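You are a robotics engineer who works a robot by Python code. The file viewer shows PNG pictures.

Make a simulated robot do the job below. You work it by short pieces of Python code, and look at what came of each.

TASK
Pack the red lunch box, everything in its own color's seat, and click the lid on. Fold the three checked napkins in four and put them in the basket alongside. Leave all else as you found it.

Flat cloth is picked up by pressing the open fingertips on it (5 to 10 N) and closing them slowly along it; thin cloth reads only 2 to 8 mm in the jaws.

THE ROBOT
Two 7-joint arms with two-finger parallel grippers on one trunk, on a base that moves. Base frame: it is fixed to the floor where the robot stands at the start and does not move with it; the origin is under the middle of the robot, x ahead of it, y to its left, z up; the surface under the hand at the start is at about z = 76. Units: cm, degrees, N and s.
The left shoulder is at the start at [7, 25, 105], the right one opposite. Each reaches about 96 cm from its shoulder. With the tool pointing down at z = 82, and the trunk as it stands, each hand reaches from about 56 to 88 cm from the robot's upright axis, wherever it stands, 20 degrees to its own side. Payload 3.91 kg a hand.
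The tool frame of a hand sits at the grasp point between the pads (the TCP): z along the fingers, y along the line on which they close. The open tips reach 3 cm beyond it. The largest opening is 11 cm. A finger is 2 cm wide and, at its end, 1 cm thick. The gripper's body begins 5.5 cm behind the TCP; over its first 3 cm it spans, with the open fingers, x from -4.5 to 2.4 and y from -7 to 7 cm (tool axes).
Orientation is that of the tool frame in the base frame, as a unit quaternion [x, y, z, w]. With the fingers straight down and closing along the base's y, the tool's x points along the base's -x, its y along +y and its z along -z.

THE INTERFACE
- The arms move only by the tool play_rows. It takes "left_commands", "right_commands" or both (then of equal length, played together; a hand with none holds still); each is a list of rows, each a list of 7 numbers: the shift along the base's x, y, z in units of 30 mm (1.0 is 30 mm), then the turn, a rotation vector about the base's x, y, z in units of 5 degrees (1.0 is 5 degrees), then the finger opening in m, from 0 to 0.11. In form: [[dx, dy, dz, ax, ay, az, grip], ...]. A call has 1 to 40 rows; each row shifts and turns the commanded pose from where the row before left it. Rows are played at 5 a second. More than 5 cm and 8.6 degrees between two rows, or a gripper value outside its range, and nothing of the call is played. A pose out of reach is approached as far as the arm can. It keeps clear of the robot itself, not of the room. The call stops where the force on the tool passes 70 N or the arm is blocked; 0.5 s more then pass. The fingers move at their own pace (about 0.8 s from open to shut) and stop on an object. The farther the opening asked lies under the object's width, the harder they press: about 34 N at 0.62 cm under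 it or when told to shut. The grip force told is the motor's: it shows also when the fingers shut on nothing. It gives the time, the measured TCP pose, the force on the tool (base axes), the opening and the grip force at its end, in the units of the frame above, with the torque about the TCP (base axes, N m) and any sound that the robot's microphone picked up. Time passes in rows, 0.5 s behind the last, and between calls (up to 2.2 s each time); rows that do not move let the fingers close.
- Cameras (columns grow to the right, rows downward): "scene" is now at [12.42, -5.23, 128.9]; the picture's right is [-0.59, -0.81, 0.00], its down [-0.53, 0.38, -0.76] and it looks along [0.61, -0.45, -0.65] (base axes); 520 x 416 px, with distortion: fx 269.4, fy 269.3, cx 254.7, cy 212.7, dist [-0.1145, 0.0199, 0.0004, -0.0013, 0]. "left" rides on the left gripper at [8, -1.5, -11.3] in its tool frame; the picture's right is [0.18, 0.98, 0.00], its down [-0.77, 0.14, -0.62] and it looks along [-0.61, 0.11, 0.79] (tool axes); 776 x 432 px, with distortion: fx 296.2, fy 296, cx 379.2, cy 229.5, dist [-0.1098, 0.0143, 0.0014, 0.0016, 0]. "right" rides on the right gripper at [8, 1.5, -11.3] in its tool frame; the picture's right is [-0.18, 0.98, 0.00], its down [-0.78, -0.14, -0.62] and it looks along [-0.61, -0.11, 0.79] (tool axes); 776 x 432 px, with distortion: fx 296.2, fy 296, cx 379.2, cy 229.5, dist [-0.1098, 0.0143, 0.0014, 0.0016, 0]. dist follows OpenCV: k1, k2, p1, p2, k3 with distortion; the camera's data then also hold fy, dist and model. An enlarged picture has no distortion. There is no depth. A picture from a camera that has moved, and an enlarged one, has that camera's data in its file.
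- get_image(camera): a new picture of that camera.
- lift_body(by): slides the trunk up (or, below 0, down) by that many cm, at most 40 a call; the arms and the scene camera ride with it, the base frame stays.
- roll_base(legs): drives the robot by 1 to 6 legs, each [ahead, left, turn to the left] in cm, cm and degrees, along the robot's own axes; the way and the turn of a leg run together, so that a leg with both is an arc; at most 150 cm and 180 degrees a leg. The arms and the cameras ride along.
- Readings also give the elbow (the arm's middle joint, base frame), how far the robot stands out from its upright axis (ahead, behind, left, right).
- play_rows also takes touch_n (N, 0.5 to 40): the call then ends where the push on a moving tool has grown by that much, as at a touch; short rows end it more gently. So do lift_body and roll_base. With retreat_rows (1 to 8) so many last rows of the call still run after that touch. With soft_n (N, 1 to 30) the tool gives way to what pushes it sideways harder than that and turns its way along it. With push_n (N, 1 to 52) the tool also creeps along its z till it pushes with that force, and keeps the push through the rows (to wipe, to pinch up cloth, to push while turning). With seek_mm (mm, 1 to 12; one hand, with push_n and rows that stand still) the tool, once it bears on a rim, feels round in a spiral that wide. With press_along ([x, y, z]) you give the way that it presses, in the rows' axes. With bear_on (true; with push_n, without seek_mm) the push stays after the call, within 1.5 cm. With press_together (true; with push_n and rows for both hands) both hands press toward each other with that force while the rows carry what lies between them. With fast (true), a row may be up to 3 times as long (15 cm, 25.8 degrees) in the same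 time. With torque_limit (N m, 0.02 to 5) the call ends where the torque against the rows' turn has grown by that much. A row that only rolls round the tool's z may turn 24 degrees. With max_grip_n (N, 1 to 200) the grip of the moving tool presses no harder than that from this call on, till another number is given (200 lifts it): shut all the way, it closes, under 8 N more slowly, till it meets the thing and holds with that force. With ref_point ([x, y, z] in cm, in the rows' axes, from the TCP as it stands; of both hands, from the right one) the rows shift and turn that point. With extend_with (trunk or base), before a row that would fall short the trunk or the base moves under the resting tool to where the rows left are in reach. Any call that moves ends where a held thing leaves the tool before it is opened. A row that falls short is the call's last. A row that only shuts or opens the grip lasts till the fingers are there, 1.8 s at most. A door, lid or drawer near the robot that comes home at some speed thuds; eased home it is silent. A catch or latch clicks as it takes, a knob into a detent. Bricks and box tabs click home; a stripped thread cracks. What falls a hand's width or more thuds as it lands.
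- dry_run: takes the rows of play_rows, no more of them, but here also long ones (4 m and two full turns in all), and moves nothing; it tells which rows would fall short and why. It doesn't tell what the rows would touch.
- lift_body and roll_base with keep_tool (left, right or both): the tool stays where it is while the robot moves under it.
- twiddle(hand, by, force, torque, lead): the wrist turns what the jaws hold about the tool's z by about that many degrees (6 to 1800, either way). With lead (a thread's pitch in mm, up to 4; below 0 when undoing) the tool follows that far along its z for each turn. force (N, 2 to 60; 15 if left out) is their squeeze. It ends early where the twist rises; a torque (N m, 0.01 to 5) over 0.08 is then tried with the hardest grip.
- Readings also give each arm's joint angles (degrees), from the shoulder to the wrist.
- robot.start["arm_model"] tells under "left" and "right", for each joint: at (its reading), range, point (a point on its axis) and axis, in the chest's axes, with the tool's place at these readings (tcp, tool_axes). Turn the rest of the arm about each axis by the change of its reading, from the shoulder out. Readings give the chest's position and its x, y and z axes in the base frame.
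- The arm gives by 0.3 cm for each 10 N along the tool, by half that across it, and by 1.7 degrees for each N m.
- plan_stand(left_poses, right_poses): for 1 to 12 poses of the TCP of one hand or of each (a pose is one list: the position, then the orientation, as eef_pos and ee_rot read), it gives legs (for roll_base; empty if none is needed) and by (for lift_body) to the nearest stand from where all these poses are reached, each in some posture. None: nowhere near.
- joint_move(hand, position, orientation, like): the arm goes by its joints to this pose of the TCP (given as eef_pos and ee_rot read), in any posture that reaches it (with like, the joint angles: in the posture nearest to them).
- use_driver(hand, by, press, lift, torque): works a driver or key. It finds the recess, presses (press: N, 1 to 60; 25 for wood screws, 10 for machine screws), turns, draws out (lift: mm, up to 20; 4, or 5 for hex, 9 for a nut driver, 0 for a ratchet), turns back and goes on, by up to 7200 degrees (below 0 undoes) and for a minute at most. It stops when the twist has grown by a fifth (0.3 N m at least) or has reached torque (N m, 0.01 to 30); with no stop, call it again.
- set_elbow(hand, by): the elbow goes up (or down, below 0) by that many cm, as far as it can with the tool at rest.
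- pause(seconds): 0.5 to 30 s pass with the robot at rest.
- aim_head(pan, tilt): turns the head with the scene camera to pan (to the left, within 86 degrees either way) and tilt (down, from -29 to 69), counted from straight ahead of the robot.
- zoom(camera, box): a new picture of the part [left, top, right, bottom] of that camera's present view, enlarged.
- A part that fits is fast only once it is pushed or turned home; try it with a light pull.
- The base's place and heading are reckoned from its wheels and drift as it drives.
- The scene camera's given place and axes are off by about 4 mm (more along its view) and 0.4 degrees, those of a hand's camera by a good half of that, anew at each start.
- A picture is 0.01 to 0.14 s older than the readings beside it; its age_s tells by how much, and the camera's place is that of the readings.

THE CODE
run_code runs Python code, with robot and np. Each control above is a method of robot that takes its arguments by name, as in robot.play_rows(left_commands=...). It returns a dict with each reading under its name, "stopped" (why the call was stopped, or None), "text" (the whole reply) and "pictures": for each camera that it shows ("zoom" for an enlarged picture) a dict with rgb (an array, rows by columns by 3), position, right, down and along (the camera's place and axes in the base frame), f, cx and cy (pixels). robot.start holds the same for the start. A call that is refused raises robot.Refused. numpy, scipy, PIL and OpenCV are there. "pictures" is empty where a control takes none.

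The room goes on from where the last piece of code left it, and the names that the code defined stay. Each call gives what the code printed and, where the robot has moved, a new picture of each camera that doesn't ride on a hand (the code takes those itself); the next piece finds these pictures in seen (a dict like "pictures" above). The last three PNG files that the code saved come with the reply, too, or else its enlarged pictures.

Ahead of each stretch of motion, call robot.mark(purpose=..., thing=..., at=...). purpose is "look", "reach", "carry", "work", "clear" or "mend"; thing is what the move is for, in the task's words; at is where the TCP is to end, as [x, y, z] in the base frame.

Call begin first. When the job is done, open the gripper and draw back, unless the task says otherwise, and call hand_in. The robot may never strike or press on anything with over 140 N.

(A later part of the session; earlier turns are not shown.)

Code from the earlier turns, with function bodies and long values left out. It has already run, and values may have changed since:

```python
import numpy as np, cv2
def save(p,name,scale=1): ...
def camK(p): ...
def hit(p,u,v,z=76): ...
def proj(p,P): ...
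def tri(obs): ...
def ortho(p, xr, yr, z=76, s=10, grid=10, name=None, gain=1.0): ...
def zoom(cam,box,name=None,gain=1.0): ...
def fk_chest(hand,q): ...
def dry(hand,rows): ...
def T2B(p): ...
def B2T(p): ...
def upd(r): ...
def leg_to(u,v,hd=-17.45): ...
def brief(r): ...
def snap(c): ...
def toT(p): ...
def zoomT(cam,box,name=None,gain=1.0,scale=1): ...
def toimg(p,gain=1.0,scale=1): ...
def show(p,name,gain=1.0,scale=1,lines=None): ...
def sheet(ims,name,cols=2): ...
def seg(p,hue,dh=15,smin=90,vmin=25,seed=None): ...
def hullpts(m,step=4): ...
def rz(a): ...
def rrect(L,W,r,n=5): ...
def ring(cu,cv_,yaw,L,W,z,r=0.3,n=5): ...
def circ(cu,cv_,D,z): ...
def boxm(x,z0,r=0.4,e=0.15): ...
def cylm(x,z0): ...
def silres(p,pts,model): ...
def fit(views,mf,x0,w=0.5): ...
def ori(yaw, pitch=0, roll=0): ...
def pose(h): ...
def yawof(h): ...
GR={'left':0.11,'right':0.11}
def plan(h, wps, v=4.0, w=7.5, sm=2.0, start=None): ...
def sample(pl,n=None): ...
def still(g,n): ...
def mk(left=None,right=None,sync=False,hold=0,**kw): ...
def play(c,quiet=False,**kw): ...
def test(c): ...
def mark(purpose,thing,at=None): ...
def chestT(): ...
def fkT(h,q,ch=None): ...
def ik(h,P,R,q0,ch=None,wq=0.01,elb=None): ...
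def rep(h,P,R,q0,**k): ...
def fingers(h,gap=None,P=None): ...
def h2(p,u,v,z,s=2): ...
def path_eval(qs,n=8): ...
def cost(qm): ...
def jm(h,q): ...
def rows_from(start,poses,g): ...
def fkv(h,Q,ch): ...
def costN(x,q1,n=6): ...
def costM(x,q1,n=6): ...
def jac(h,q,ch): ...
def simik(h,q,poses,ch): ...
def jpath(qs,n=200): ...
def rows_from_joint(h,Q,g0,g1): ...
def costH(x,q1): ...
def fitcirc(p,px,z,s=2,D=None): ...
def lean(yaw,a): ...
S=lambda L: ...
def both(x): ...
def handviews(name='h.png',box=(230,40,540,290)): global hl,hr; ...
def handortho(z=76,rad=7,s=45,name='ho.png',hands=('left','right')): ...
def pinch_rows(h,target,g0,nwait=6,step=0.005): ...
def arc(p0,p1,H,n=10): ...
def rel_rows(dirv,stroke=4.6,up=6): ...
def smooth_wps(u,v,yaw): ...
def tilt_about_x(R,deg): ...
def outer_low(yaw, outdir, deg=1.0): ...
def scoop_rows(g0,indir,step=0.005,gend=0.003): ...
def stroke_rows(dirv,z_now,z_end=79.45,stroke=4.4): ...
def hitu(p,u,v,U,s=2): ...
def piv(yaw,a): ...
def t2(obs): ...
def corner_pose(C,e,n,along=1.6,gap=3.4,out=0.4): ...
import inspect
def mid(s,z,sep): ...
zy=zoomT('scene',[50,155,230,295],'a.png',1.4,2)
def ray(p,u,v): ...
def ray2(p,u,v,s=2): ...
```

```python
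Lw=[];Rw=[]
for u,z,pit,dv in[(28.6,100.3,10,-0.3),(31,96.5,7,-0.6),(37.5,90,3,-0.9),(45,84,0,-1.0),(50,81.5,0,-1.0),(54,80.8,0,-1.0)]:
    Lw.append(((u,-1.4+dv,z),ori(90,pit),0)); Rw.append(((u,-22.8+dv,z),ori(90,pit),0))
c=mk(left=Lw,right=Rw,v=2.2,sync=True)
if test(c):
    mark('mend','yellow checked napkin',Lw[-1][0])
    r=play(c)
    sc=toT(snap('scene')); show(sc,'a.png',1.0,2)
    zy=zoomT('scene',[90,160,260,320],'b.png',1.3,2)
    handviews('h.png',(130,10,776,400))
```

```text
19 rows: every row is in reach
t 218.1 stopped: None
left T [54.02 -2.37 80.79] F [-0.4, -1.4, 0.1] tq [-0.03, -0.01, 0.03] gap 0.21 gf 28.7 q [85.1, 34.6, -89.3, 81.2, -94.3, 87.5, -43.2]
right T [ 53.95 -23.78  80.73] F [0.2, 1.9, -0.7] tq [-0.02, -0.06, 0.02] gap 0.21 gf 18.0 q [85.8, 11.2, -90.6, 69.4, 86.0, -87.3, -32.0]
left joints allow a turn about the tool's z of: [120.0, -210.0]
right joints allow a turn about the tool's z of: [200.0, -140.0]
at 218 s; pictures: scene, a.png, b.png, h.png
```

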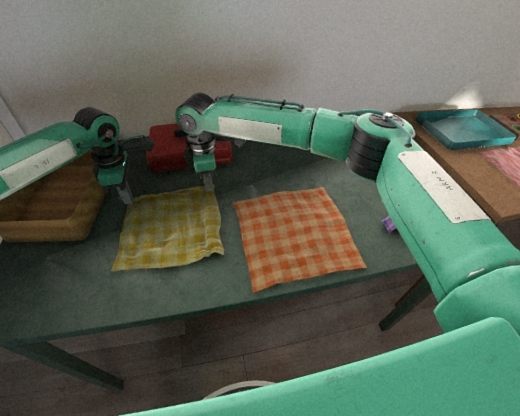

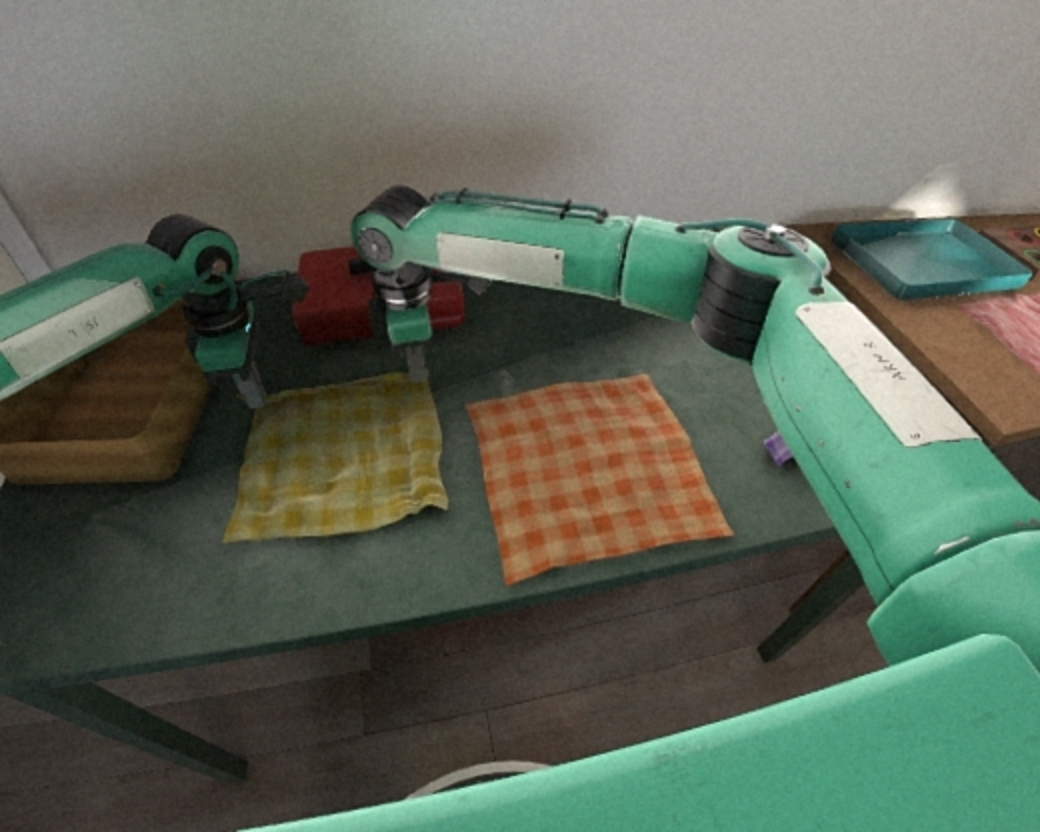

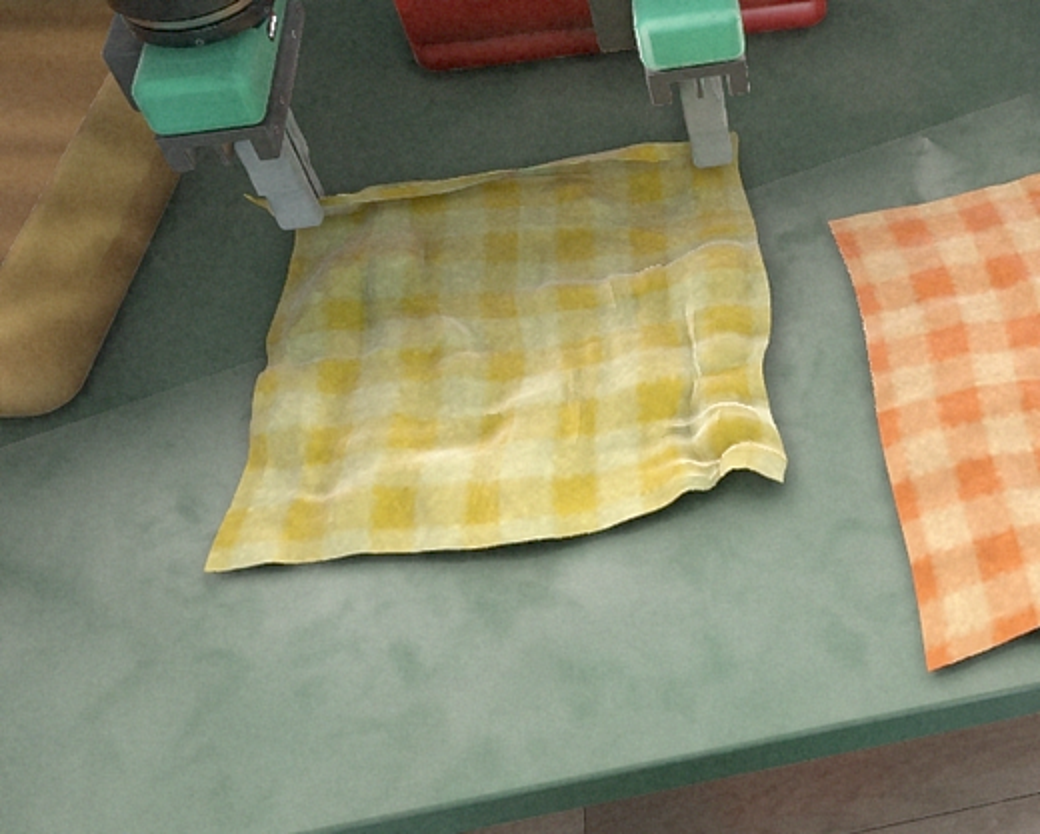

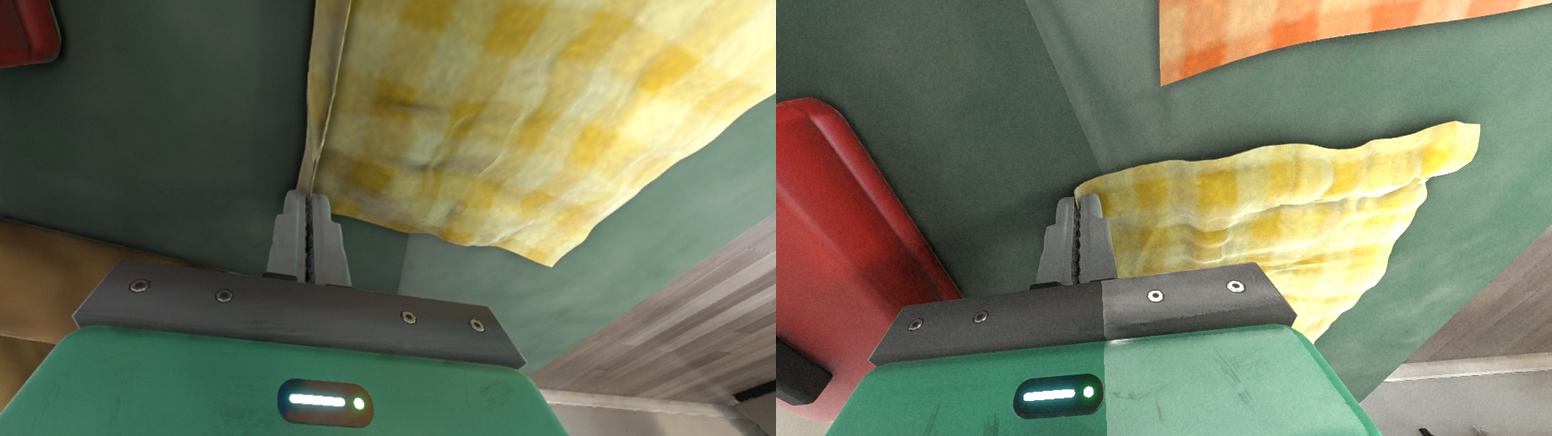

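```python
ortho(zy,(26,60),(-30,4),z=76.2,s=26,grid=2,name='a.png',gain=1.2)
pl_=toT(snap('left'));pr_=toT(snap('right'))
sheet([ortho(pl_,(26,60),(-30,4),z=76.2,s=20,grid=2),ortho(pr_,(26,60),(-30,4),z=76.2,s=20,grid=2)],'b.png')
zoomT('scene',[110,185,150,225],'c.png',1.4,1.5);
```

```text
at 218 s; pictures: a.png, b.png, c.png
```

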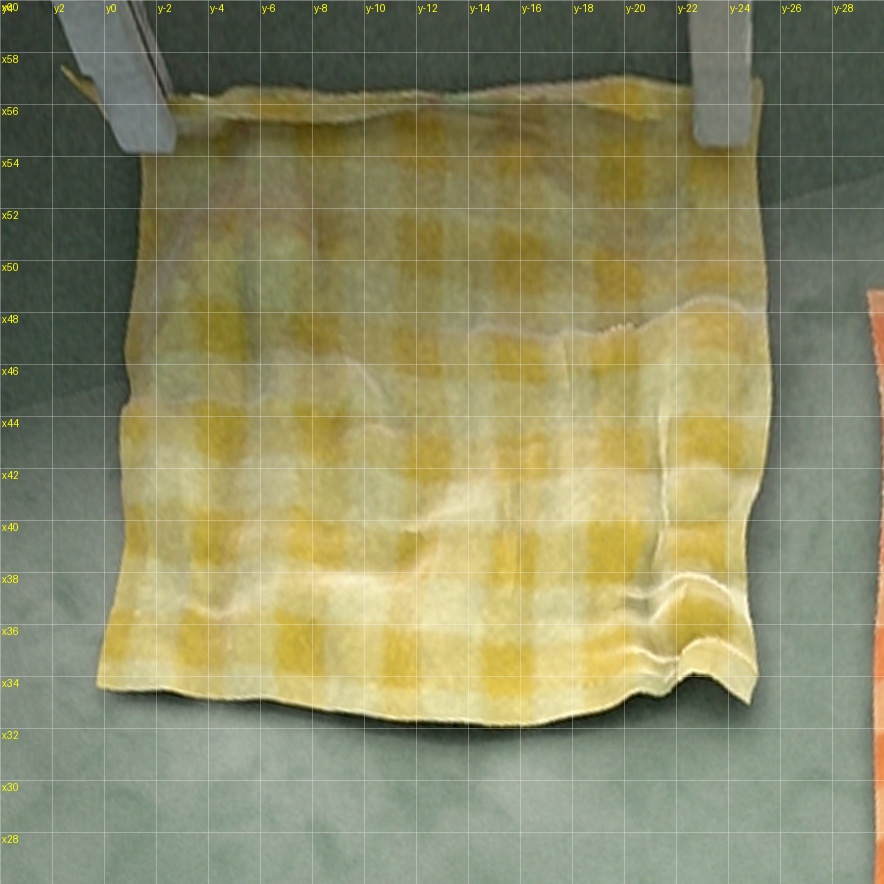

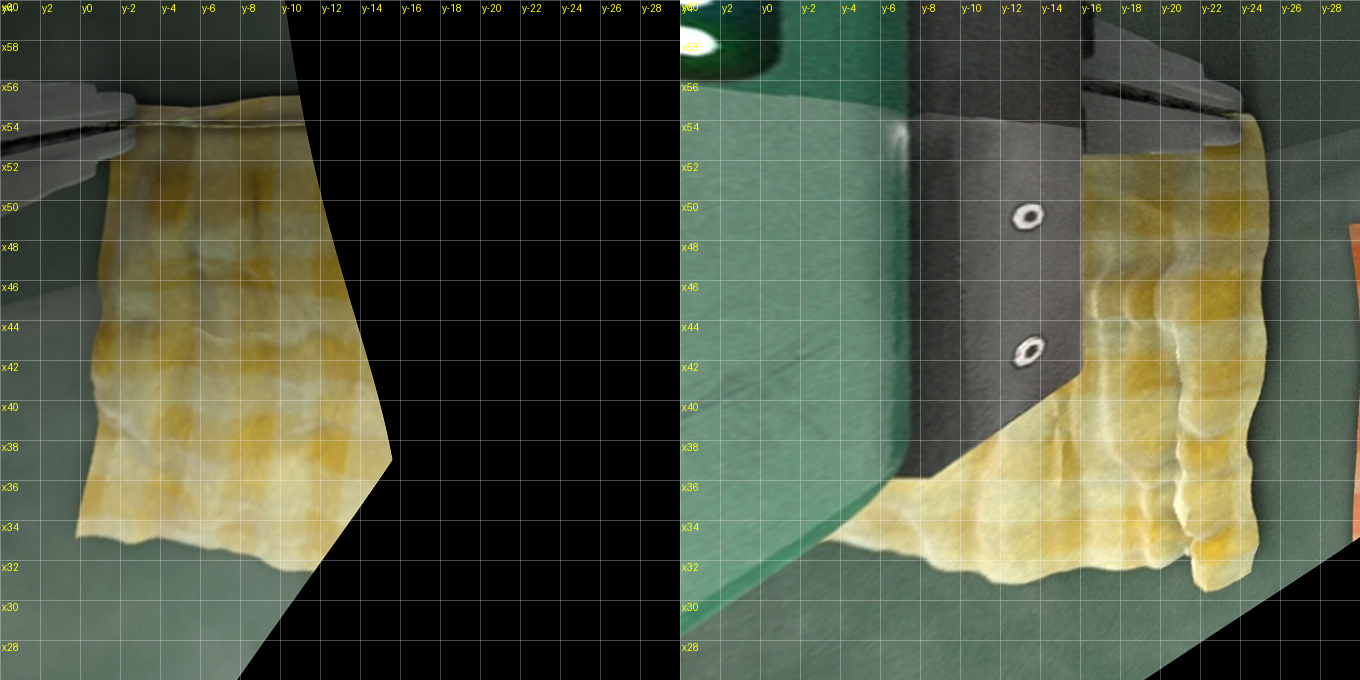

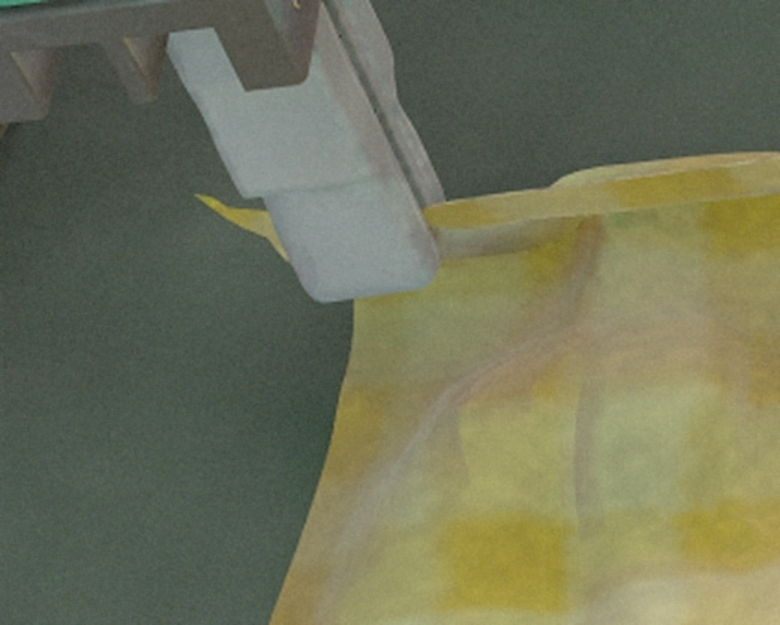

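```python
pl=pose('left')[0];pr=pose('right')[0]
Le=np.array([36.9,-2.15,80.7]);Re=np.array([36.3,-23.45,80.7])
c=mk(left=arc(pl,Le,6.3),right=arc(pr,Re,6.3),v=1.9,sync=True)
if test(c):
    mark('work','yellow checked napkin',Le)
    r=play(c)
    zy=zoomT('scene',[90,160,260,320],'a.png',1.3,2)
    handviews('h.png',(130,10,776,400))
    pl_=toT(snap('left'));pr_=toT(snap('right'))
    sheet([ortho(pl_,(26,50),(-20,4),z=76.4,s=28,grid=2),ortho(pr_,(26,50),(-34,-10),z=76.4,s=28,grid=2)],'b.png')
```

```text
15 rows: every row is in reach
t 221.6 stopped: None
left T [36.85 -2.16 80.68] F [-0.6, -1.5, 0.1] tq [-0.04, -0.02, 0.02] gap 0.21 gf 28.8 q [84.2, 49.4, -90.9, 116.3, -96.3, 87.2, -22.8]
right T [ 36.3  -23.55  80.72] F [0.5, 1.7, -0.9] tq [0.04, -0.05, 0.02] gap 0.21 gf 17.9 q [85.4, 20.3, -92.2, 105.3, 84.5, -87.6, -4.9]
left joints allow a turn about the tool's z of: [140.0, -190.0]
right joints allow a turn about the tool's z of: [180.0, -160.0]
at 222 s; pictures: scene, a.png, h.png, b.png
```

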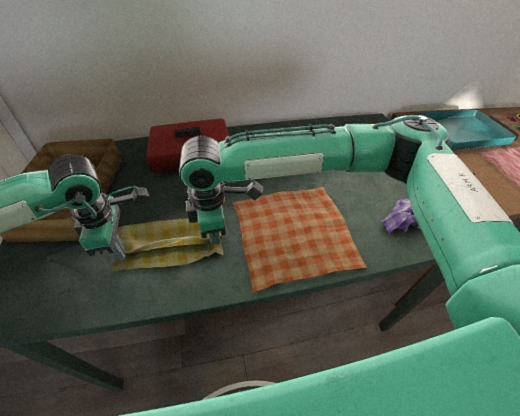

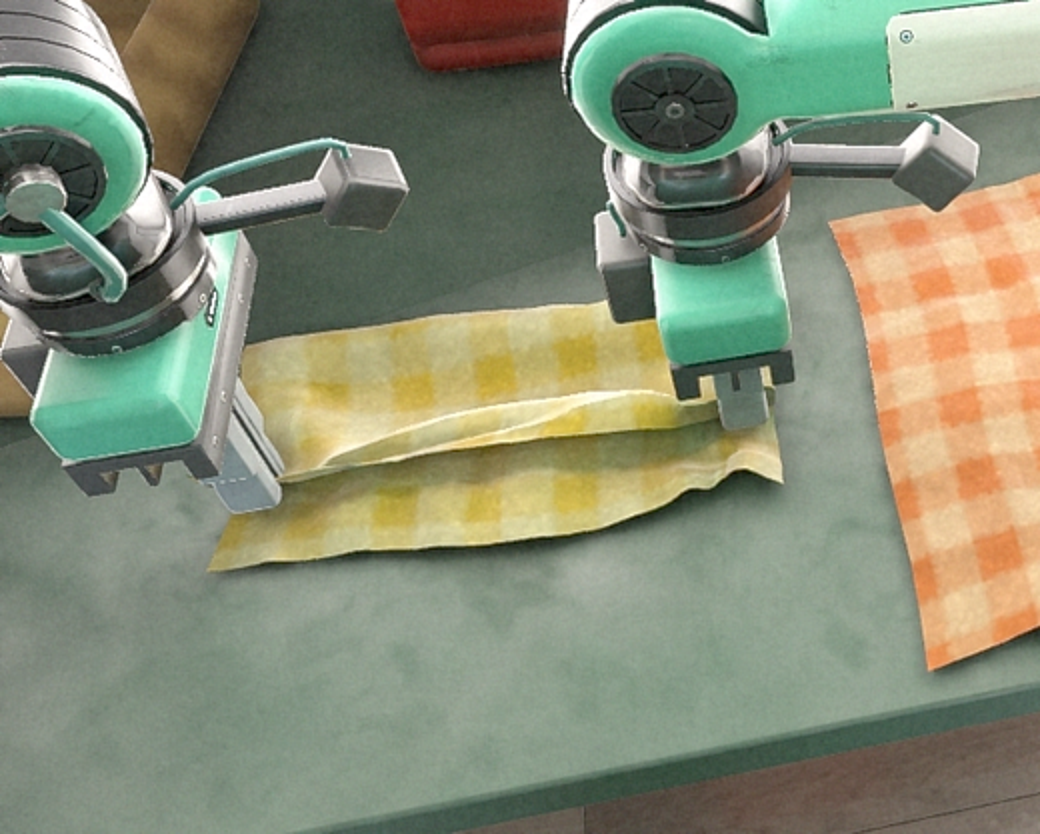

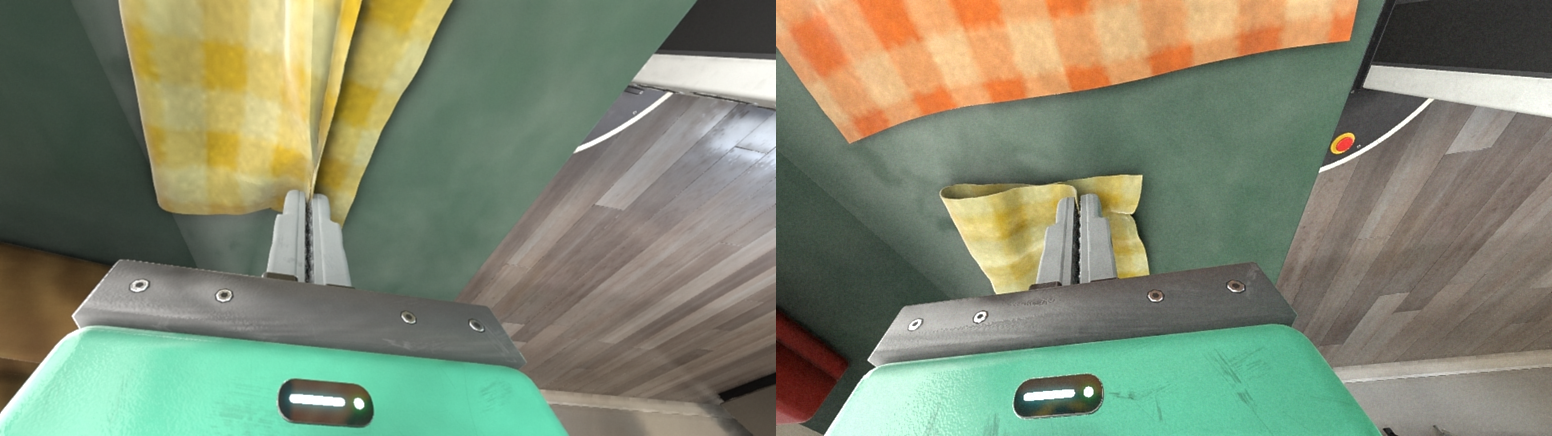

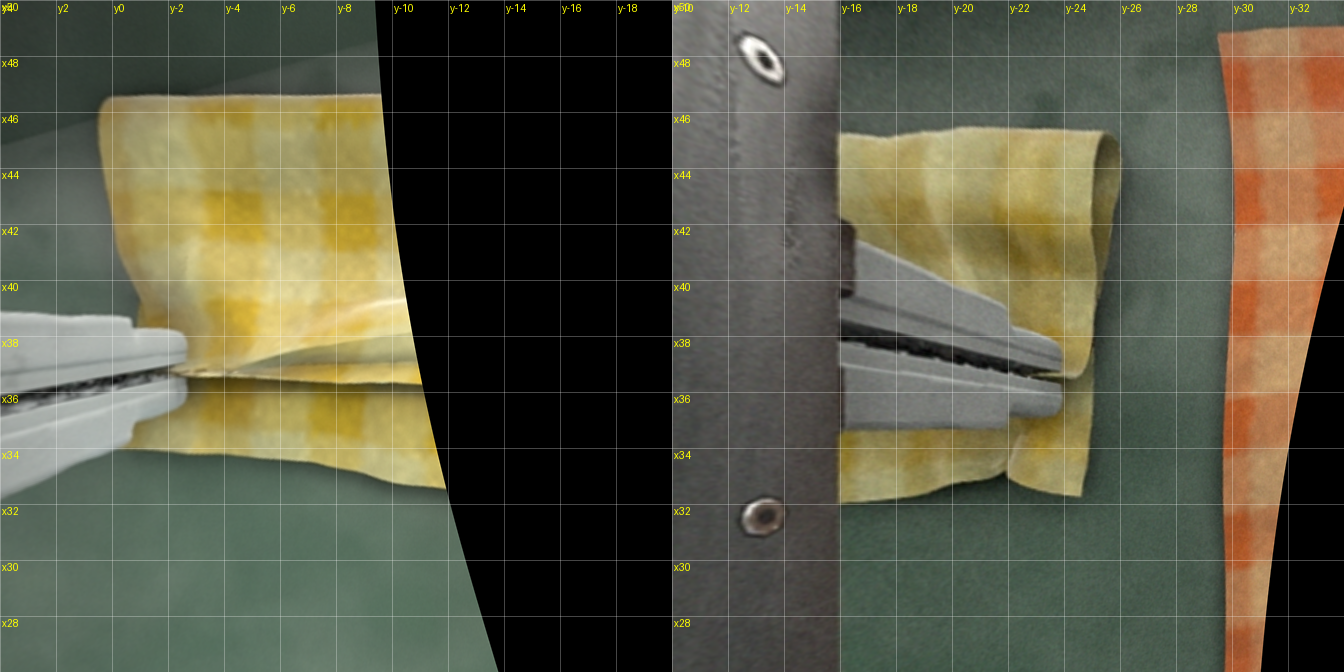

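```python
mark('clear','yellow checked napkin',[32.5,-2.15,85])
def up_rows(dz,g,n=3,d=(0,0)):
    w=np.array([0.2,0.4,0.4]) if n==3 else np.ones(n)/n
    return [[*map(float,T2B([d[0]*k,d[1]*k,dz*k])/3),0,0,0,float(g)] for k in w]
c={'left_commands':stroke_rows((-1,0),80.7,79.5,4.2)+up_rows(6,0.03),'right_commands':stroke_rows((-1,0),80.7,79.5,4.4)+up_rows(6,0.03)}
r=play(c)
zy=zoomT('scene',[90,160,260,320],'a.png',1.3,2)
pl_=toT(snap('left'));pr_=toT(snap('right'))
sheet([ortho(pl_,(26,50),(-20,4),z=76.4,s=28,grid=2),ortho(pr_,(26,50),(-34,-10),z=76.4,s=28,grid=2)],'b.png')
```

```text
t 229.1 stopped: None
left T [32.69 -2.11 85.53] F [0.1, 0.0, -0.1] tq [-0.02, 0.01, 0.01] gap 3.12 gf 0.0 q [87.8, 52.4, -88.3, 124.1, -91.5, 90.8, -18.2]
right T [ 31.95 -23.53  85.53] F [0.0, -0.4, -1.0] tq [0.06, -0.02, 0.01] gap 2.86 gf 0.1 q [88.1, 20.8, -88.8, 112.8, 88.4, -91.4, 1.8]
left joints allow a turn about the tool's z of: [150.0, -190.0]
right joints allow a turn about the tool's z of: [170.0, -170.0]
at 229 s; pictures: scene, a.png, b.png
```

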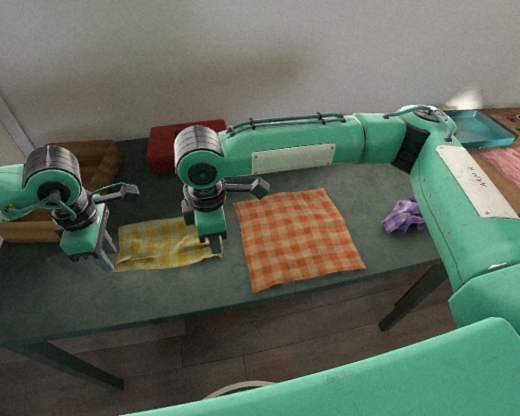

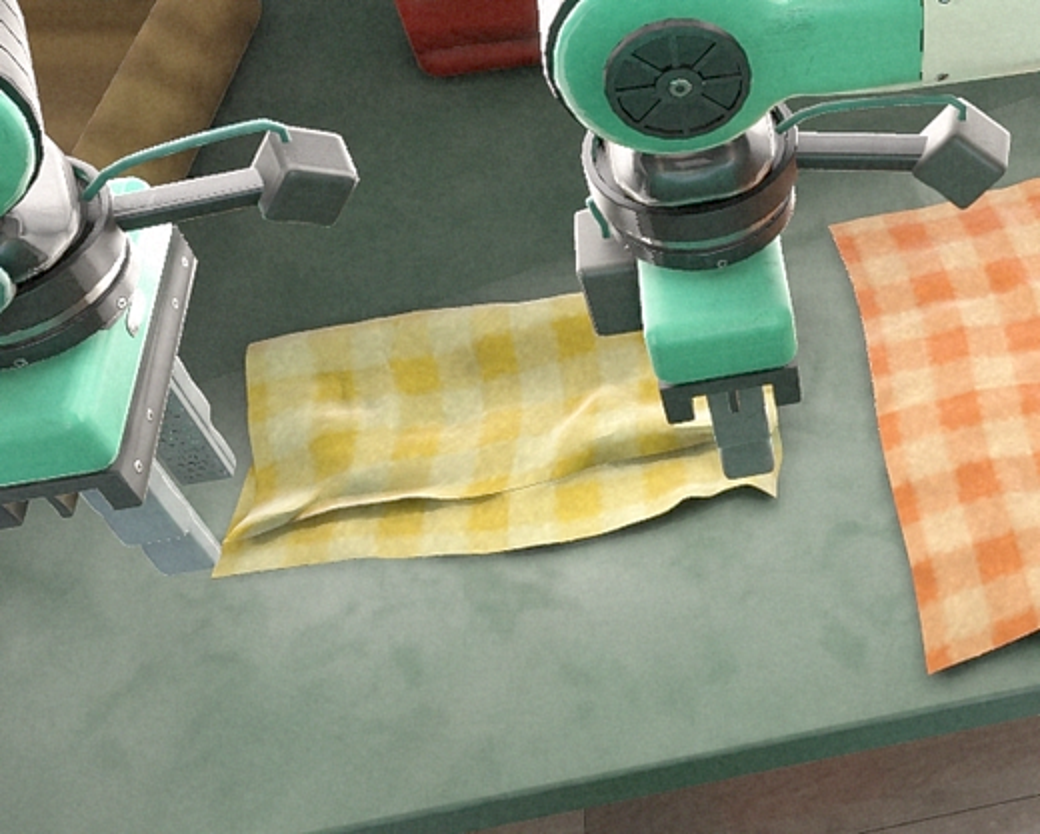

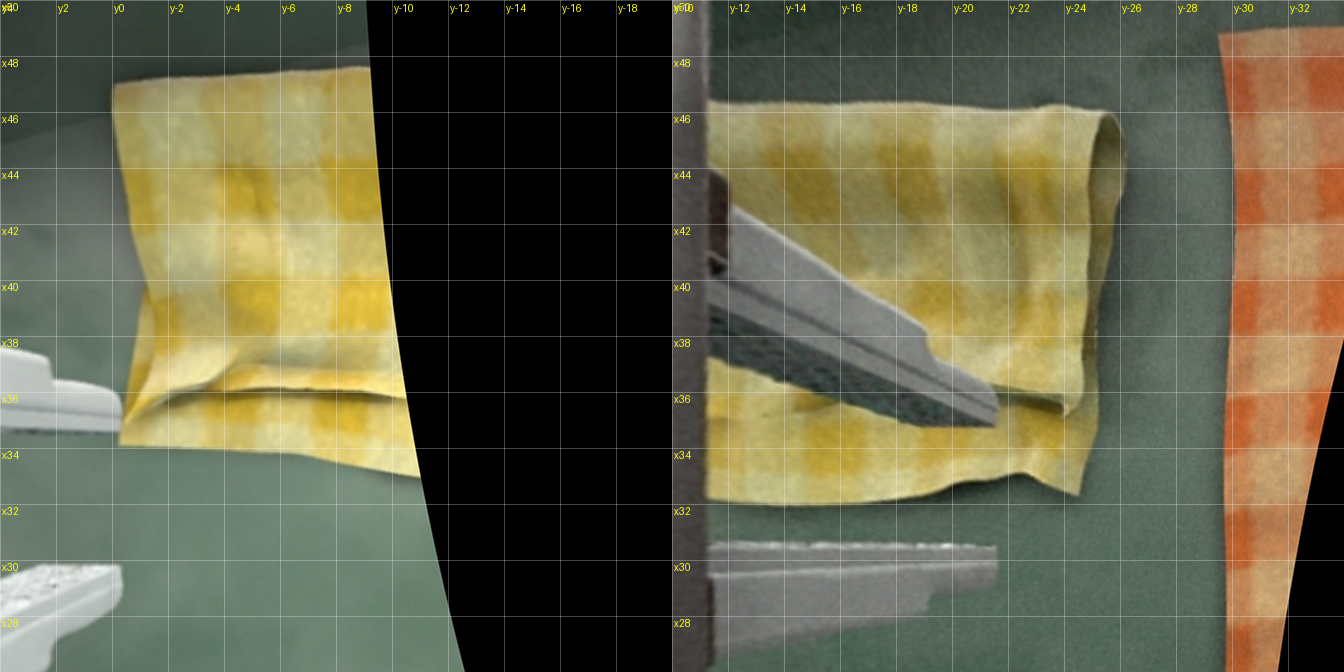

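```python
zoomT('right',[330,90,520,260],'a.png',1.0,1.5)
zoomT('left',[200,0,480,260],'b.png',0.9,1.5)
zoomT('scene',[110,215,225,285],'c.png',1.2,2);
```

```text
at 229 s; pictures: a.png, b.png, c.png
```

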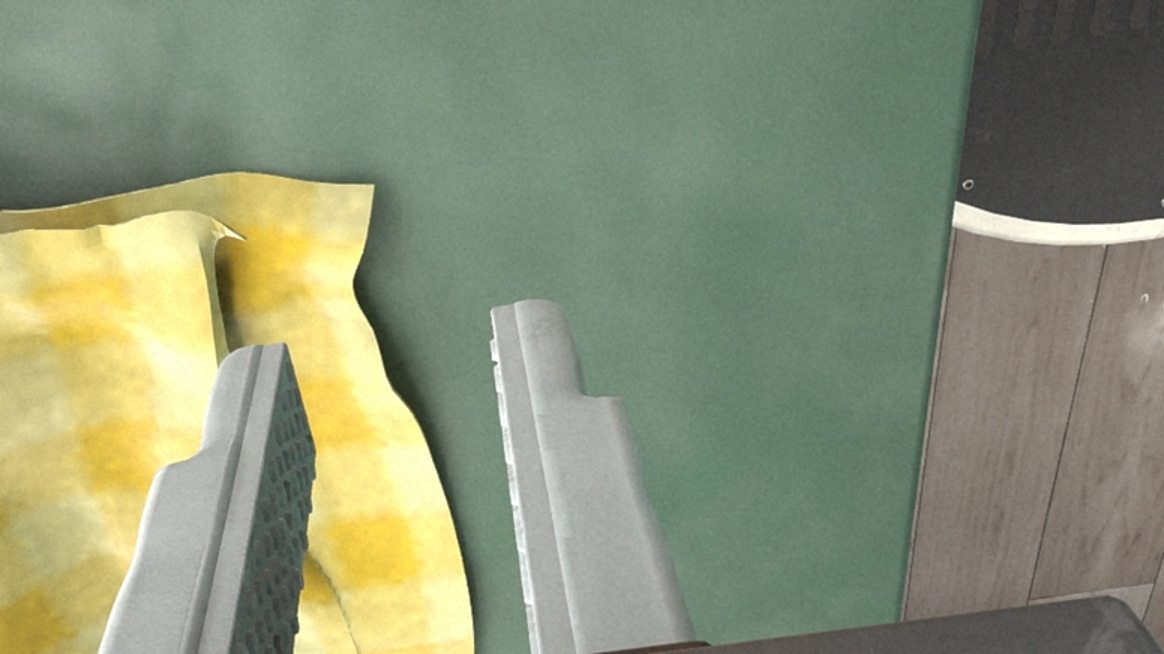

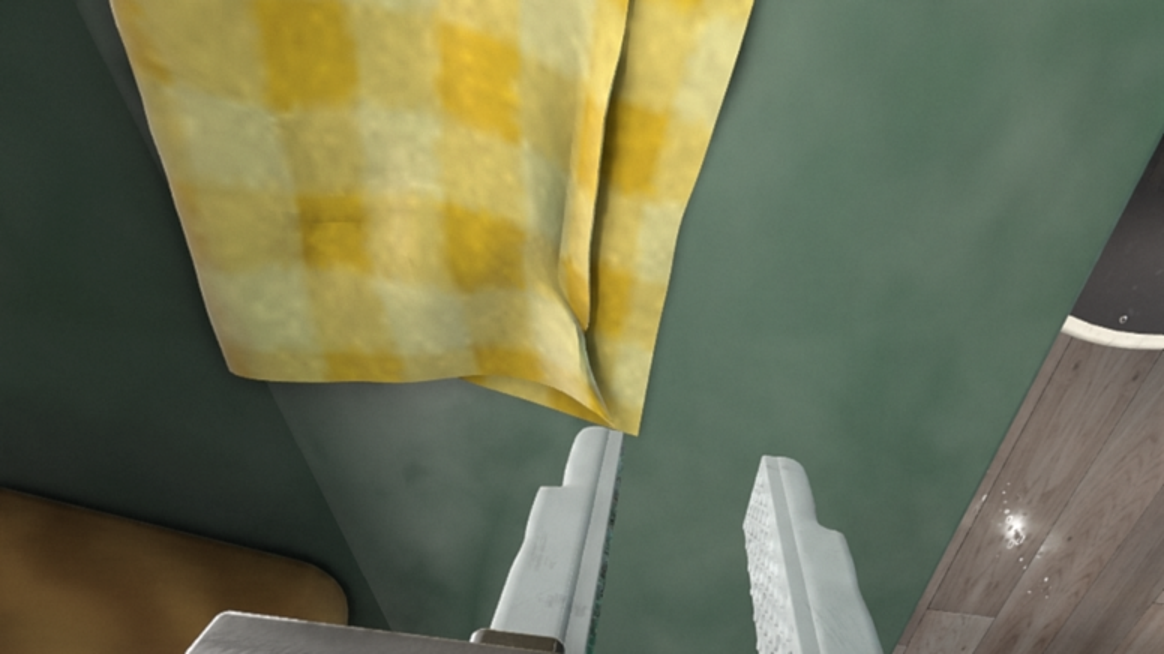

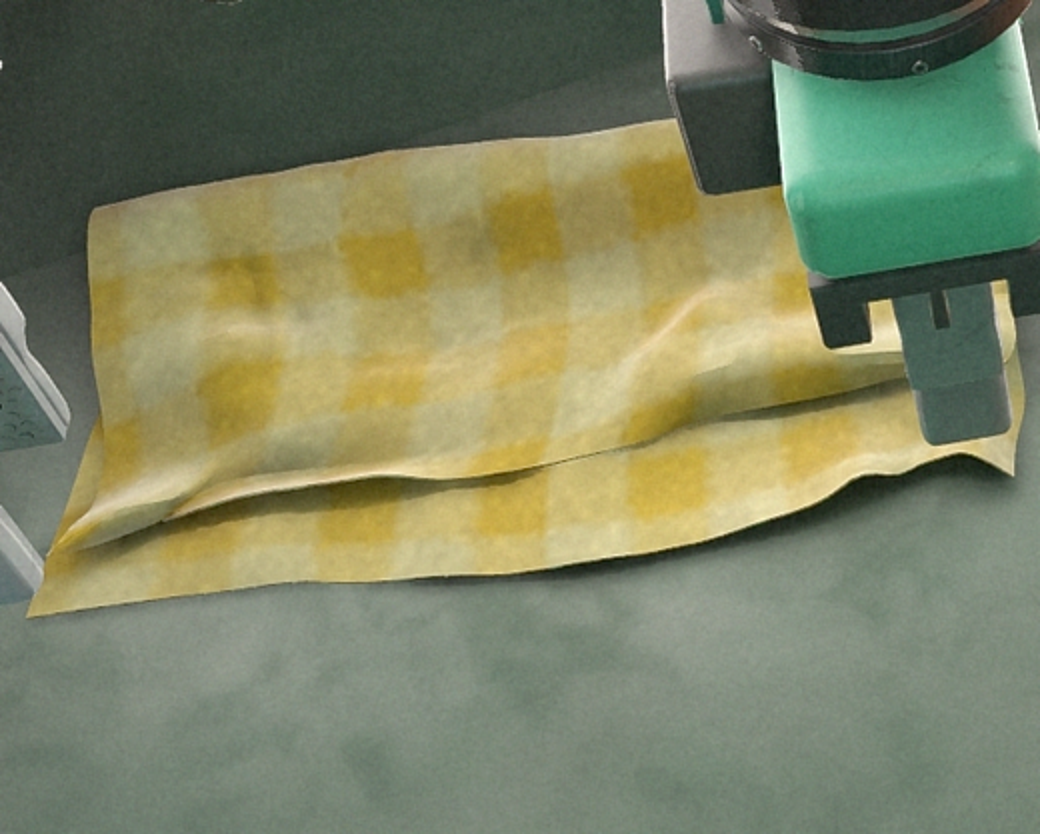

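```python
mark('mend','yellow checked napkin',[38,-3.3,79.3])
c=mk(left=[((38.5,-3.1,83.5),None,0.028),((40.2,-3.3,81.2),None,0.028,2),((40.2,-3.3,79.5),None,0.028,1.0)],right=[((38,-22.7,83.5),None,0.028),((39.7,-22.5,81.2),None,0.028,2),((39.7,-22.5,79.5),None,0.028,1.0)],v=3,sm=1.5,sync=True)
if test(c):
    play(c,quiet=True)
    def drag(d,n,g): return [[*map(float,T2B([d[0]/n,d[1]/n,0])/3),0,0,0,g] for _ in range(n)]
    c={'left_commands':still(0.028,2)+drag((-2.2,0),5,0.028)+still(0.028,1),'right_commands':still(0.028,2)+drag((-2.9,0),5,0.028)+still(0.028,1)}
    play(c,push_n=3)
    zy=zoomT('scene',[90,160,260,320],'a.png',1.3,2)
    pl_=toT(snap('left'));pr_=toT(snap('right'))
    sheet([ortho(pl_,(26,50),(-20,4),z=76.4,s=28,grid=2),ortho(pr_,(26,50),(-34,-10),z=76.4,s=28,grid=2)],'b.png')
```

```text
7 rows: every row is in reach
t 232.8 stopped: None
left T [38.05 -3.29 79.25] F [0.8, -0.4, 2.9] tq [0.0, -0.04, -0.01] gap 2.81 gf 0.2 q [83.1, 47.0, -91.6, 113.5, -97.5, 85.9, -23.0]
right T [ 36.91 -22.54  79.22] F [0.7, -0.5, 3.3] tq [0.06, -0.12, 0.01] gap 2.86 gf 0.0 q [83.8, 18.6, -92.6, 102.9, 82.8, -87.1, -5.6]
left joints allow a turn about the tool's z of: [150.0, -190.0]
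right joints allow a turn about the tool's z of: [180.0, -160.0]
at 233 s; pictures: scene, a.png, b.png
```

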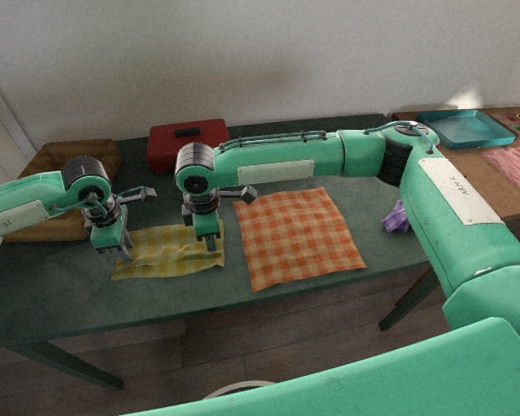

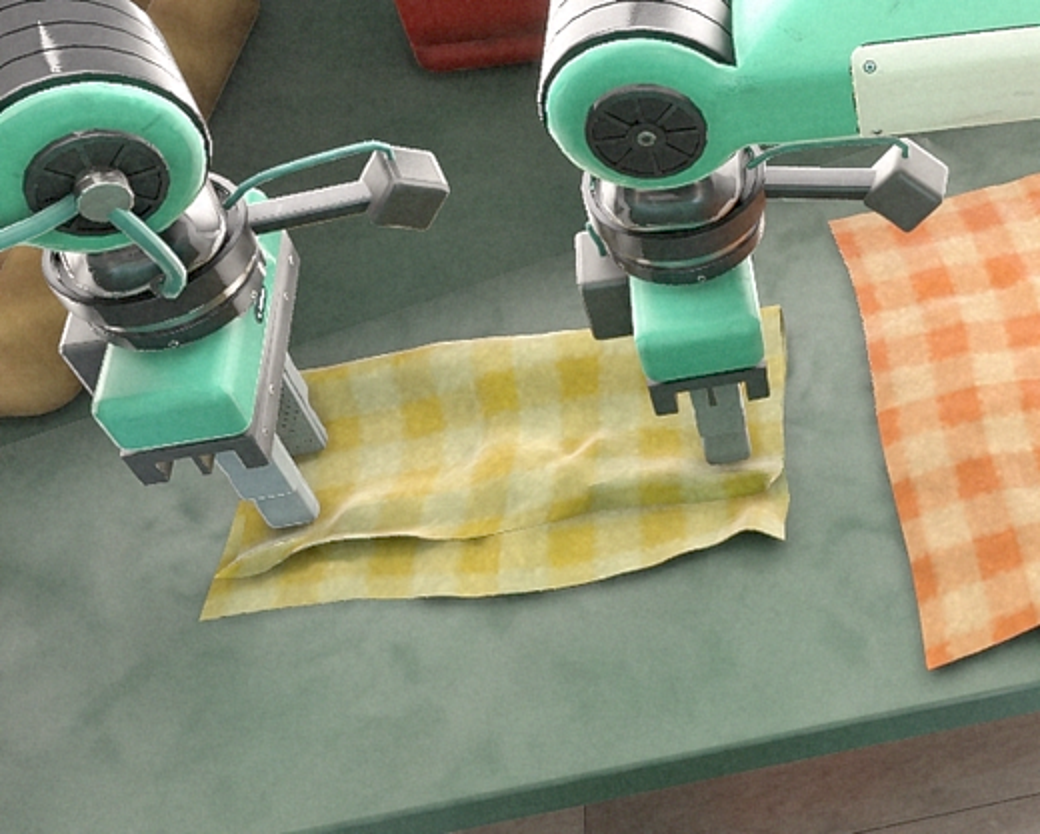

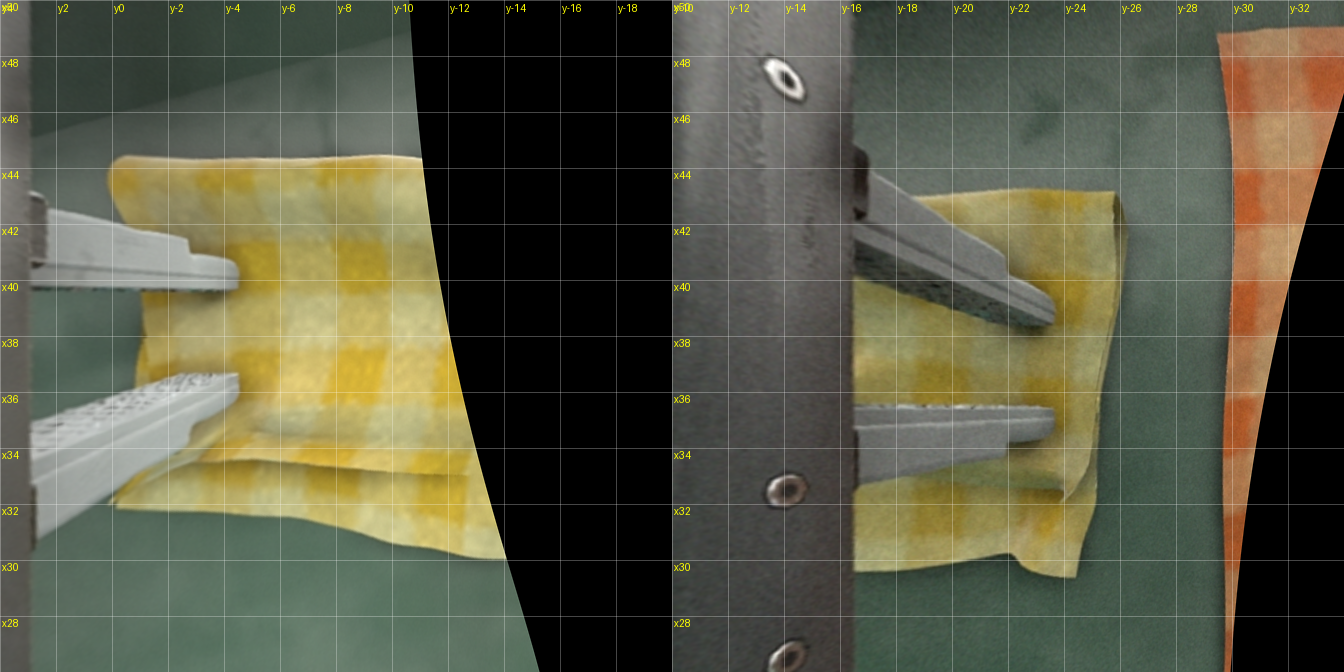

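```python
mark('mend','yellow checked napkin',[33.2,-22.9,79.5])
c=mk(right=[((36.7,-22.6,81.0),None,0.028,1.8),((33.6,-22.9,81.2),None,0.028,2),((33.2,-22.9,79.45),None,0.028,1.0)],v=3,sm=1.2)
c['right_commands']+=still(0.028,1)+[[0,0,0,0,0,0,g] for g in (0.02,0.013,0.006,0,0)]
if test(c):
    play(c)
    zy=zoomT('scene',[110,215,235,295],'a.png',1.2,2)
    zoomT('right',[330,90,560,280],'b.png',1.0,1.5)
```

```text
12 rows: every row is in reach
t 236.3 stopped: None
left T [38.05 -3.29 79.25] F [0.6, -0.1, 3.1] tq [0.0, -0.04, -0.01] gap 2.81 gf 0.1 q [83.1, 47.0, -91.6, 113.5, -97.4, 85.9, -23.1]
right T [ 33.15 -22.97  79.33] F [0.1, -0.1, -1.0] tq [0.04, -0.01, 0.0] gap 0.21 gf 31.4 q [83.3, 19.7, -92.6, 109.4, 82.2, -88.1, -0.1]
right joints allow a turn about the tool's z of: [180.0, -170.0]
at 236 s; pictures: scene, a.png, b.png
```

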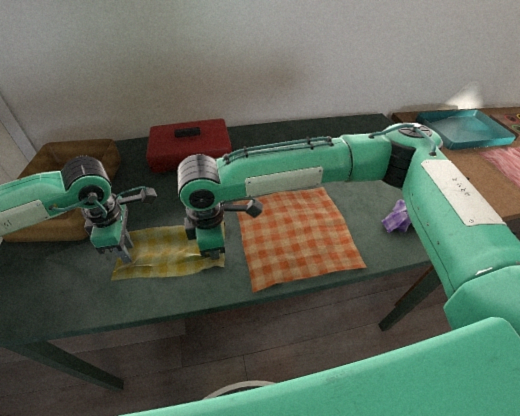

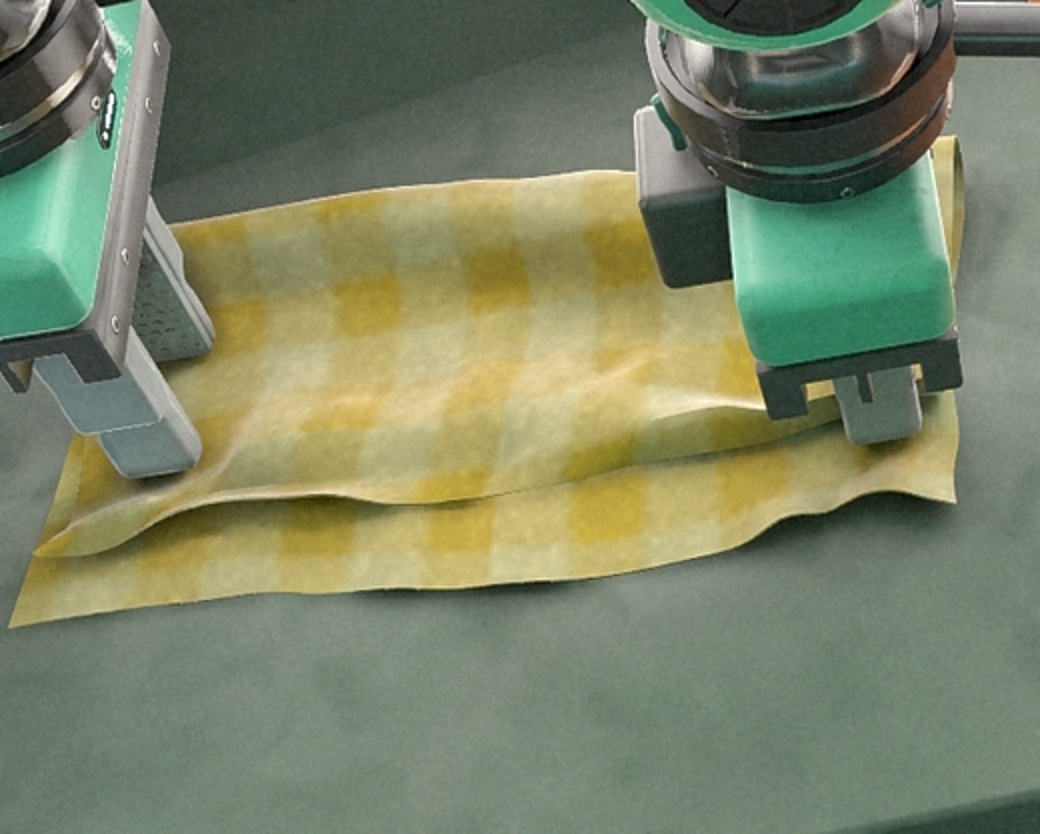

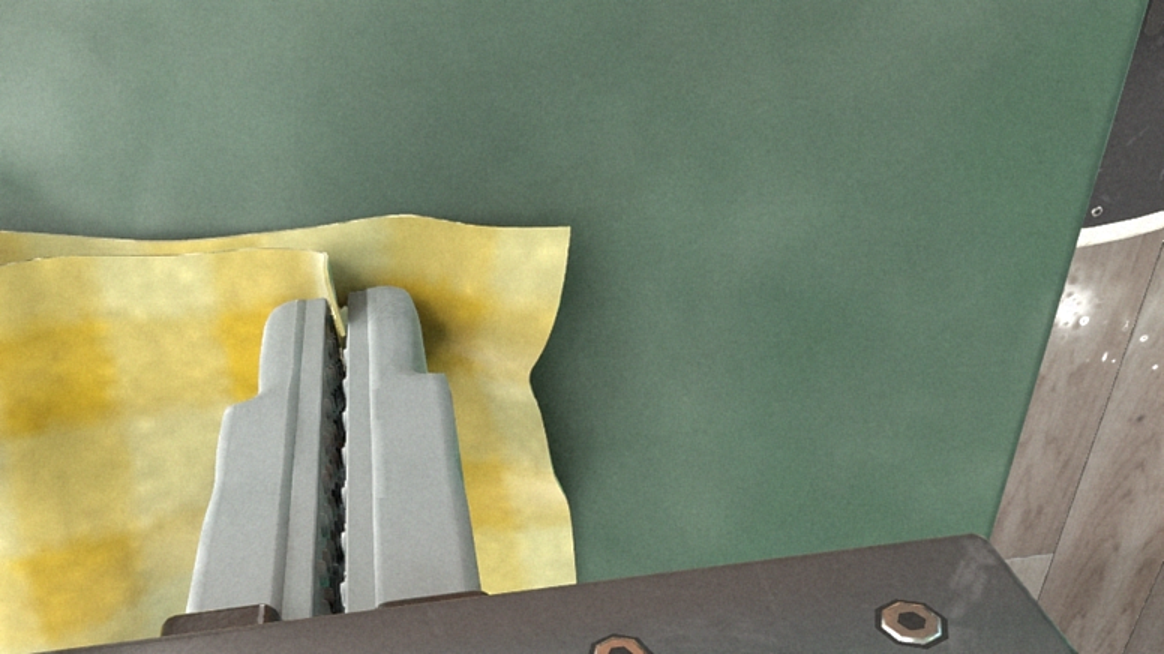

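```python
r=robot.get_image(camera='right'); print(r['text'][:900])
for h in ['left','right']: print(h,pose(h)[0].round(2),round(yawof(h),1),GR[h])
handortho(76.3,7,45)
```

```text
taken
left [38.05 -3.29 79.25] 90.0 0.028
right [ 33.15 -22.97  79.33] 90.0 0
at 236 s; pictures: ho.png
```

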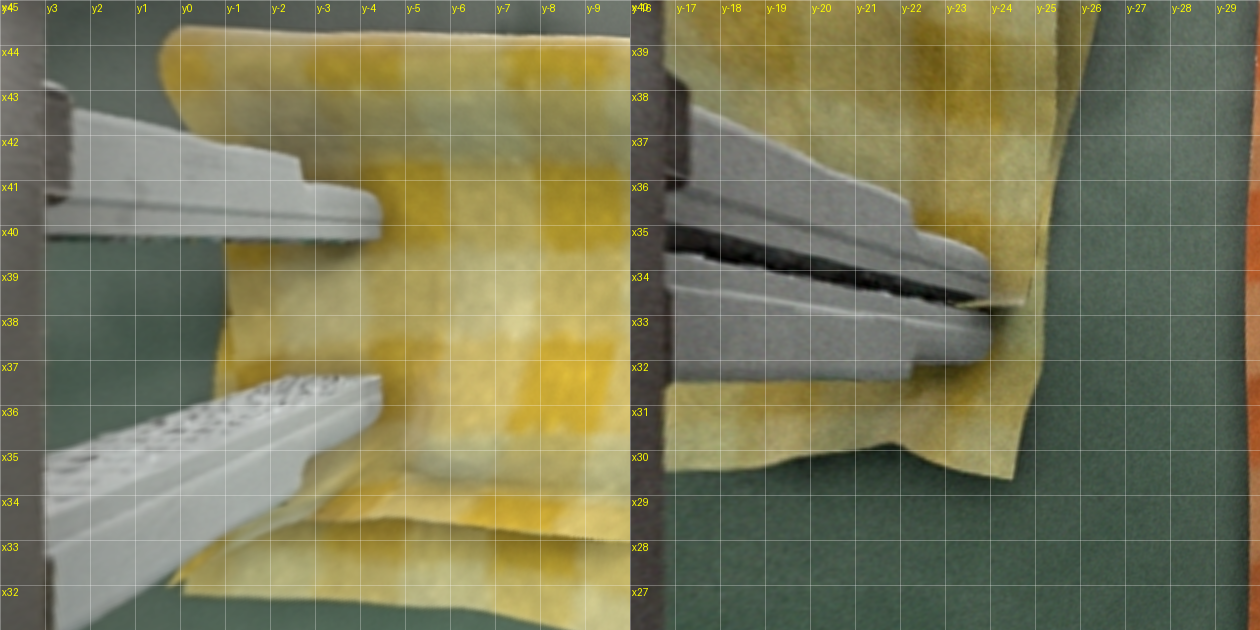

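```python
def steps(lst): return [[*map(float,T2B([a,b,cc])/3),0,0,0,float(g)] for a,b,cc,g in lst]
mark('mend','yellow checked napkin',[28.6,-22.9,79.2])
R_=steps([(-0.3,0,0.6,0),(-0.8,0.05,0.3,0),(-0.8,0.05,-0.1,0),(0,0,-0.1,0.012),(-0.5,0,0,0.02),(-0.8,0,-0.1,0.024),(-0.7,0,-0.3,0.024),(-0.4,0,-0.35,0.024),(-0.1,0,-0.25,0.024),(0,0,0,0.024)])
L_=still(0.028,len(R_))
R_+=up_rows(6,0.03); L_+=up_rows(6,0.03)
c={'left_commands':L_,'right_commands':R_}
play(c)
zy=zoomT('scene',[100,210,235,300],'a.png',1.2,2)
pl_=toT(snap('left'));pr_=toT(snap('right'))
sheet([ortho(pl_,(24,48),(-20,4),z=76.4,s=28,grid=2),ortho(pr_,(24,48),(-32,-8),z=76.4,s=28,grid=2)],'b.png')
```

```text
t 239.6 stopped: None
left T [38.01 -3.35 85.16] F [-0.1, 0.2, 0.1] tq [-0.03, -0.02, 0.0] gap 3.09 gf 0.0 q [87.6, 47.3, -88.0, 114.4, -91.7, 91.0, -22.8]
right T [ 28.69 -22.78  85.01] F [-0.1, -0.3, -1.5] tq [0.05, -0.03, 0.01] gap 3.04 gf 0.1 q [87.2, 19.3, -88.4, 117.0, 87.5, -92.4, 7.4]
left joints allow a turn about the tool's z of: [140.0, -190.0]
right joints allow a turn about the tool's z of: [170.0, -170.0]
at 240 s; pictures: scene, a.png, b.png
```

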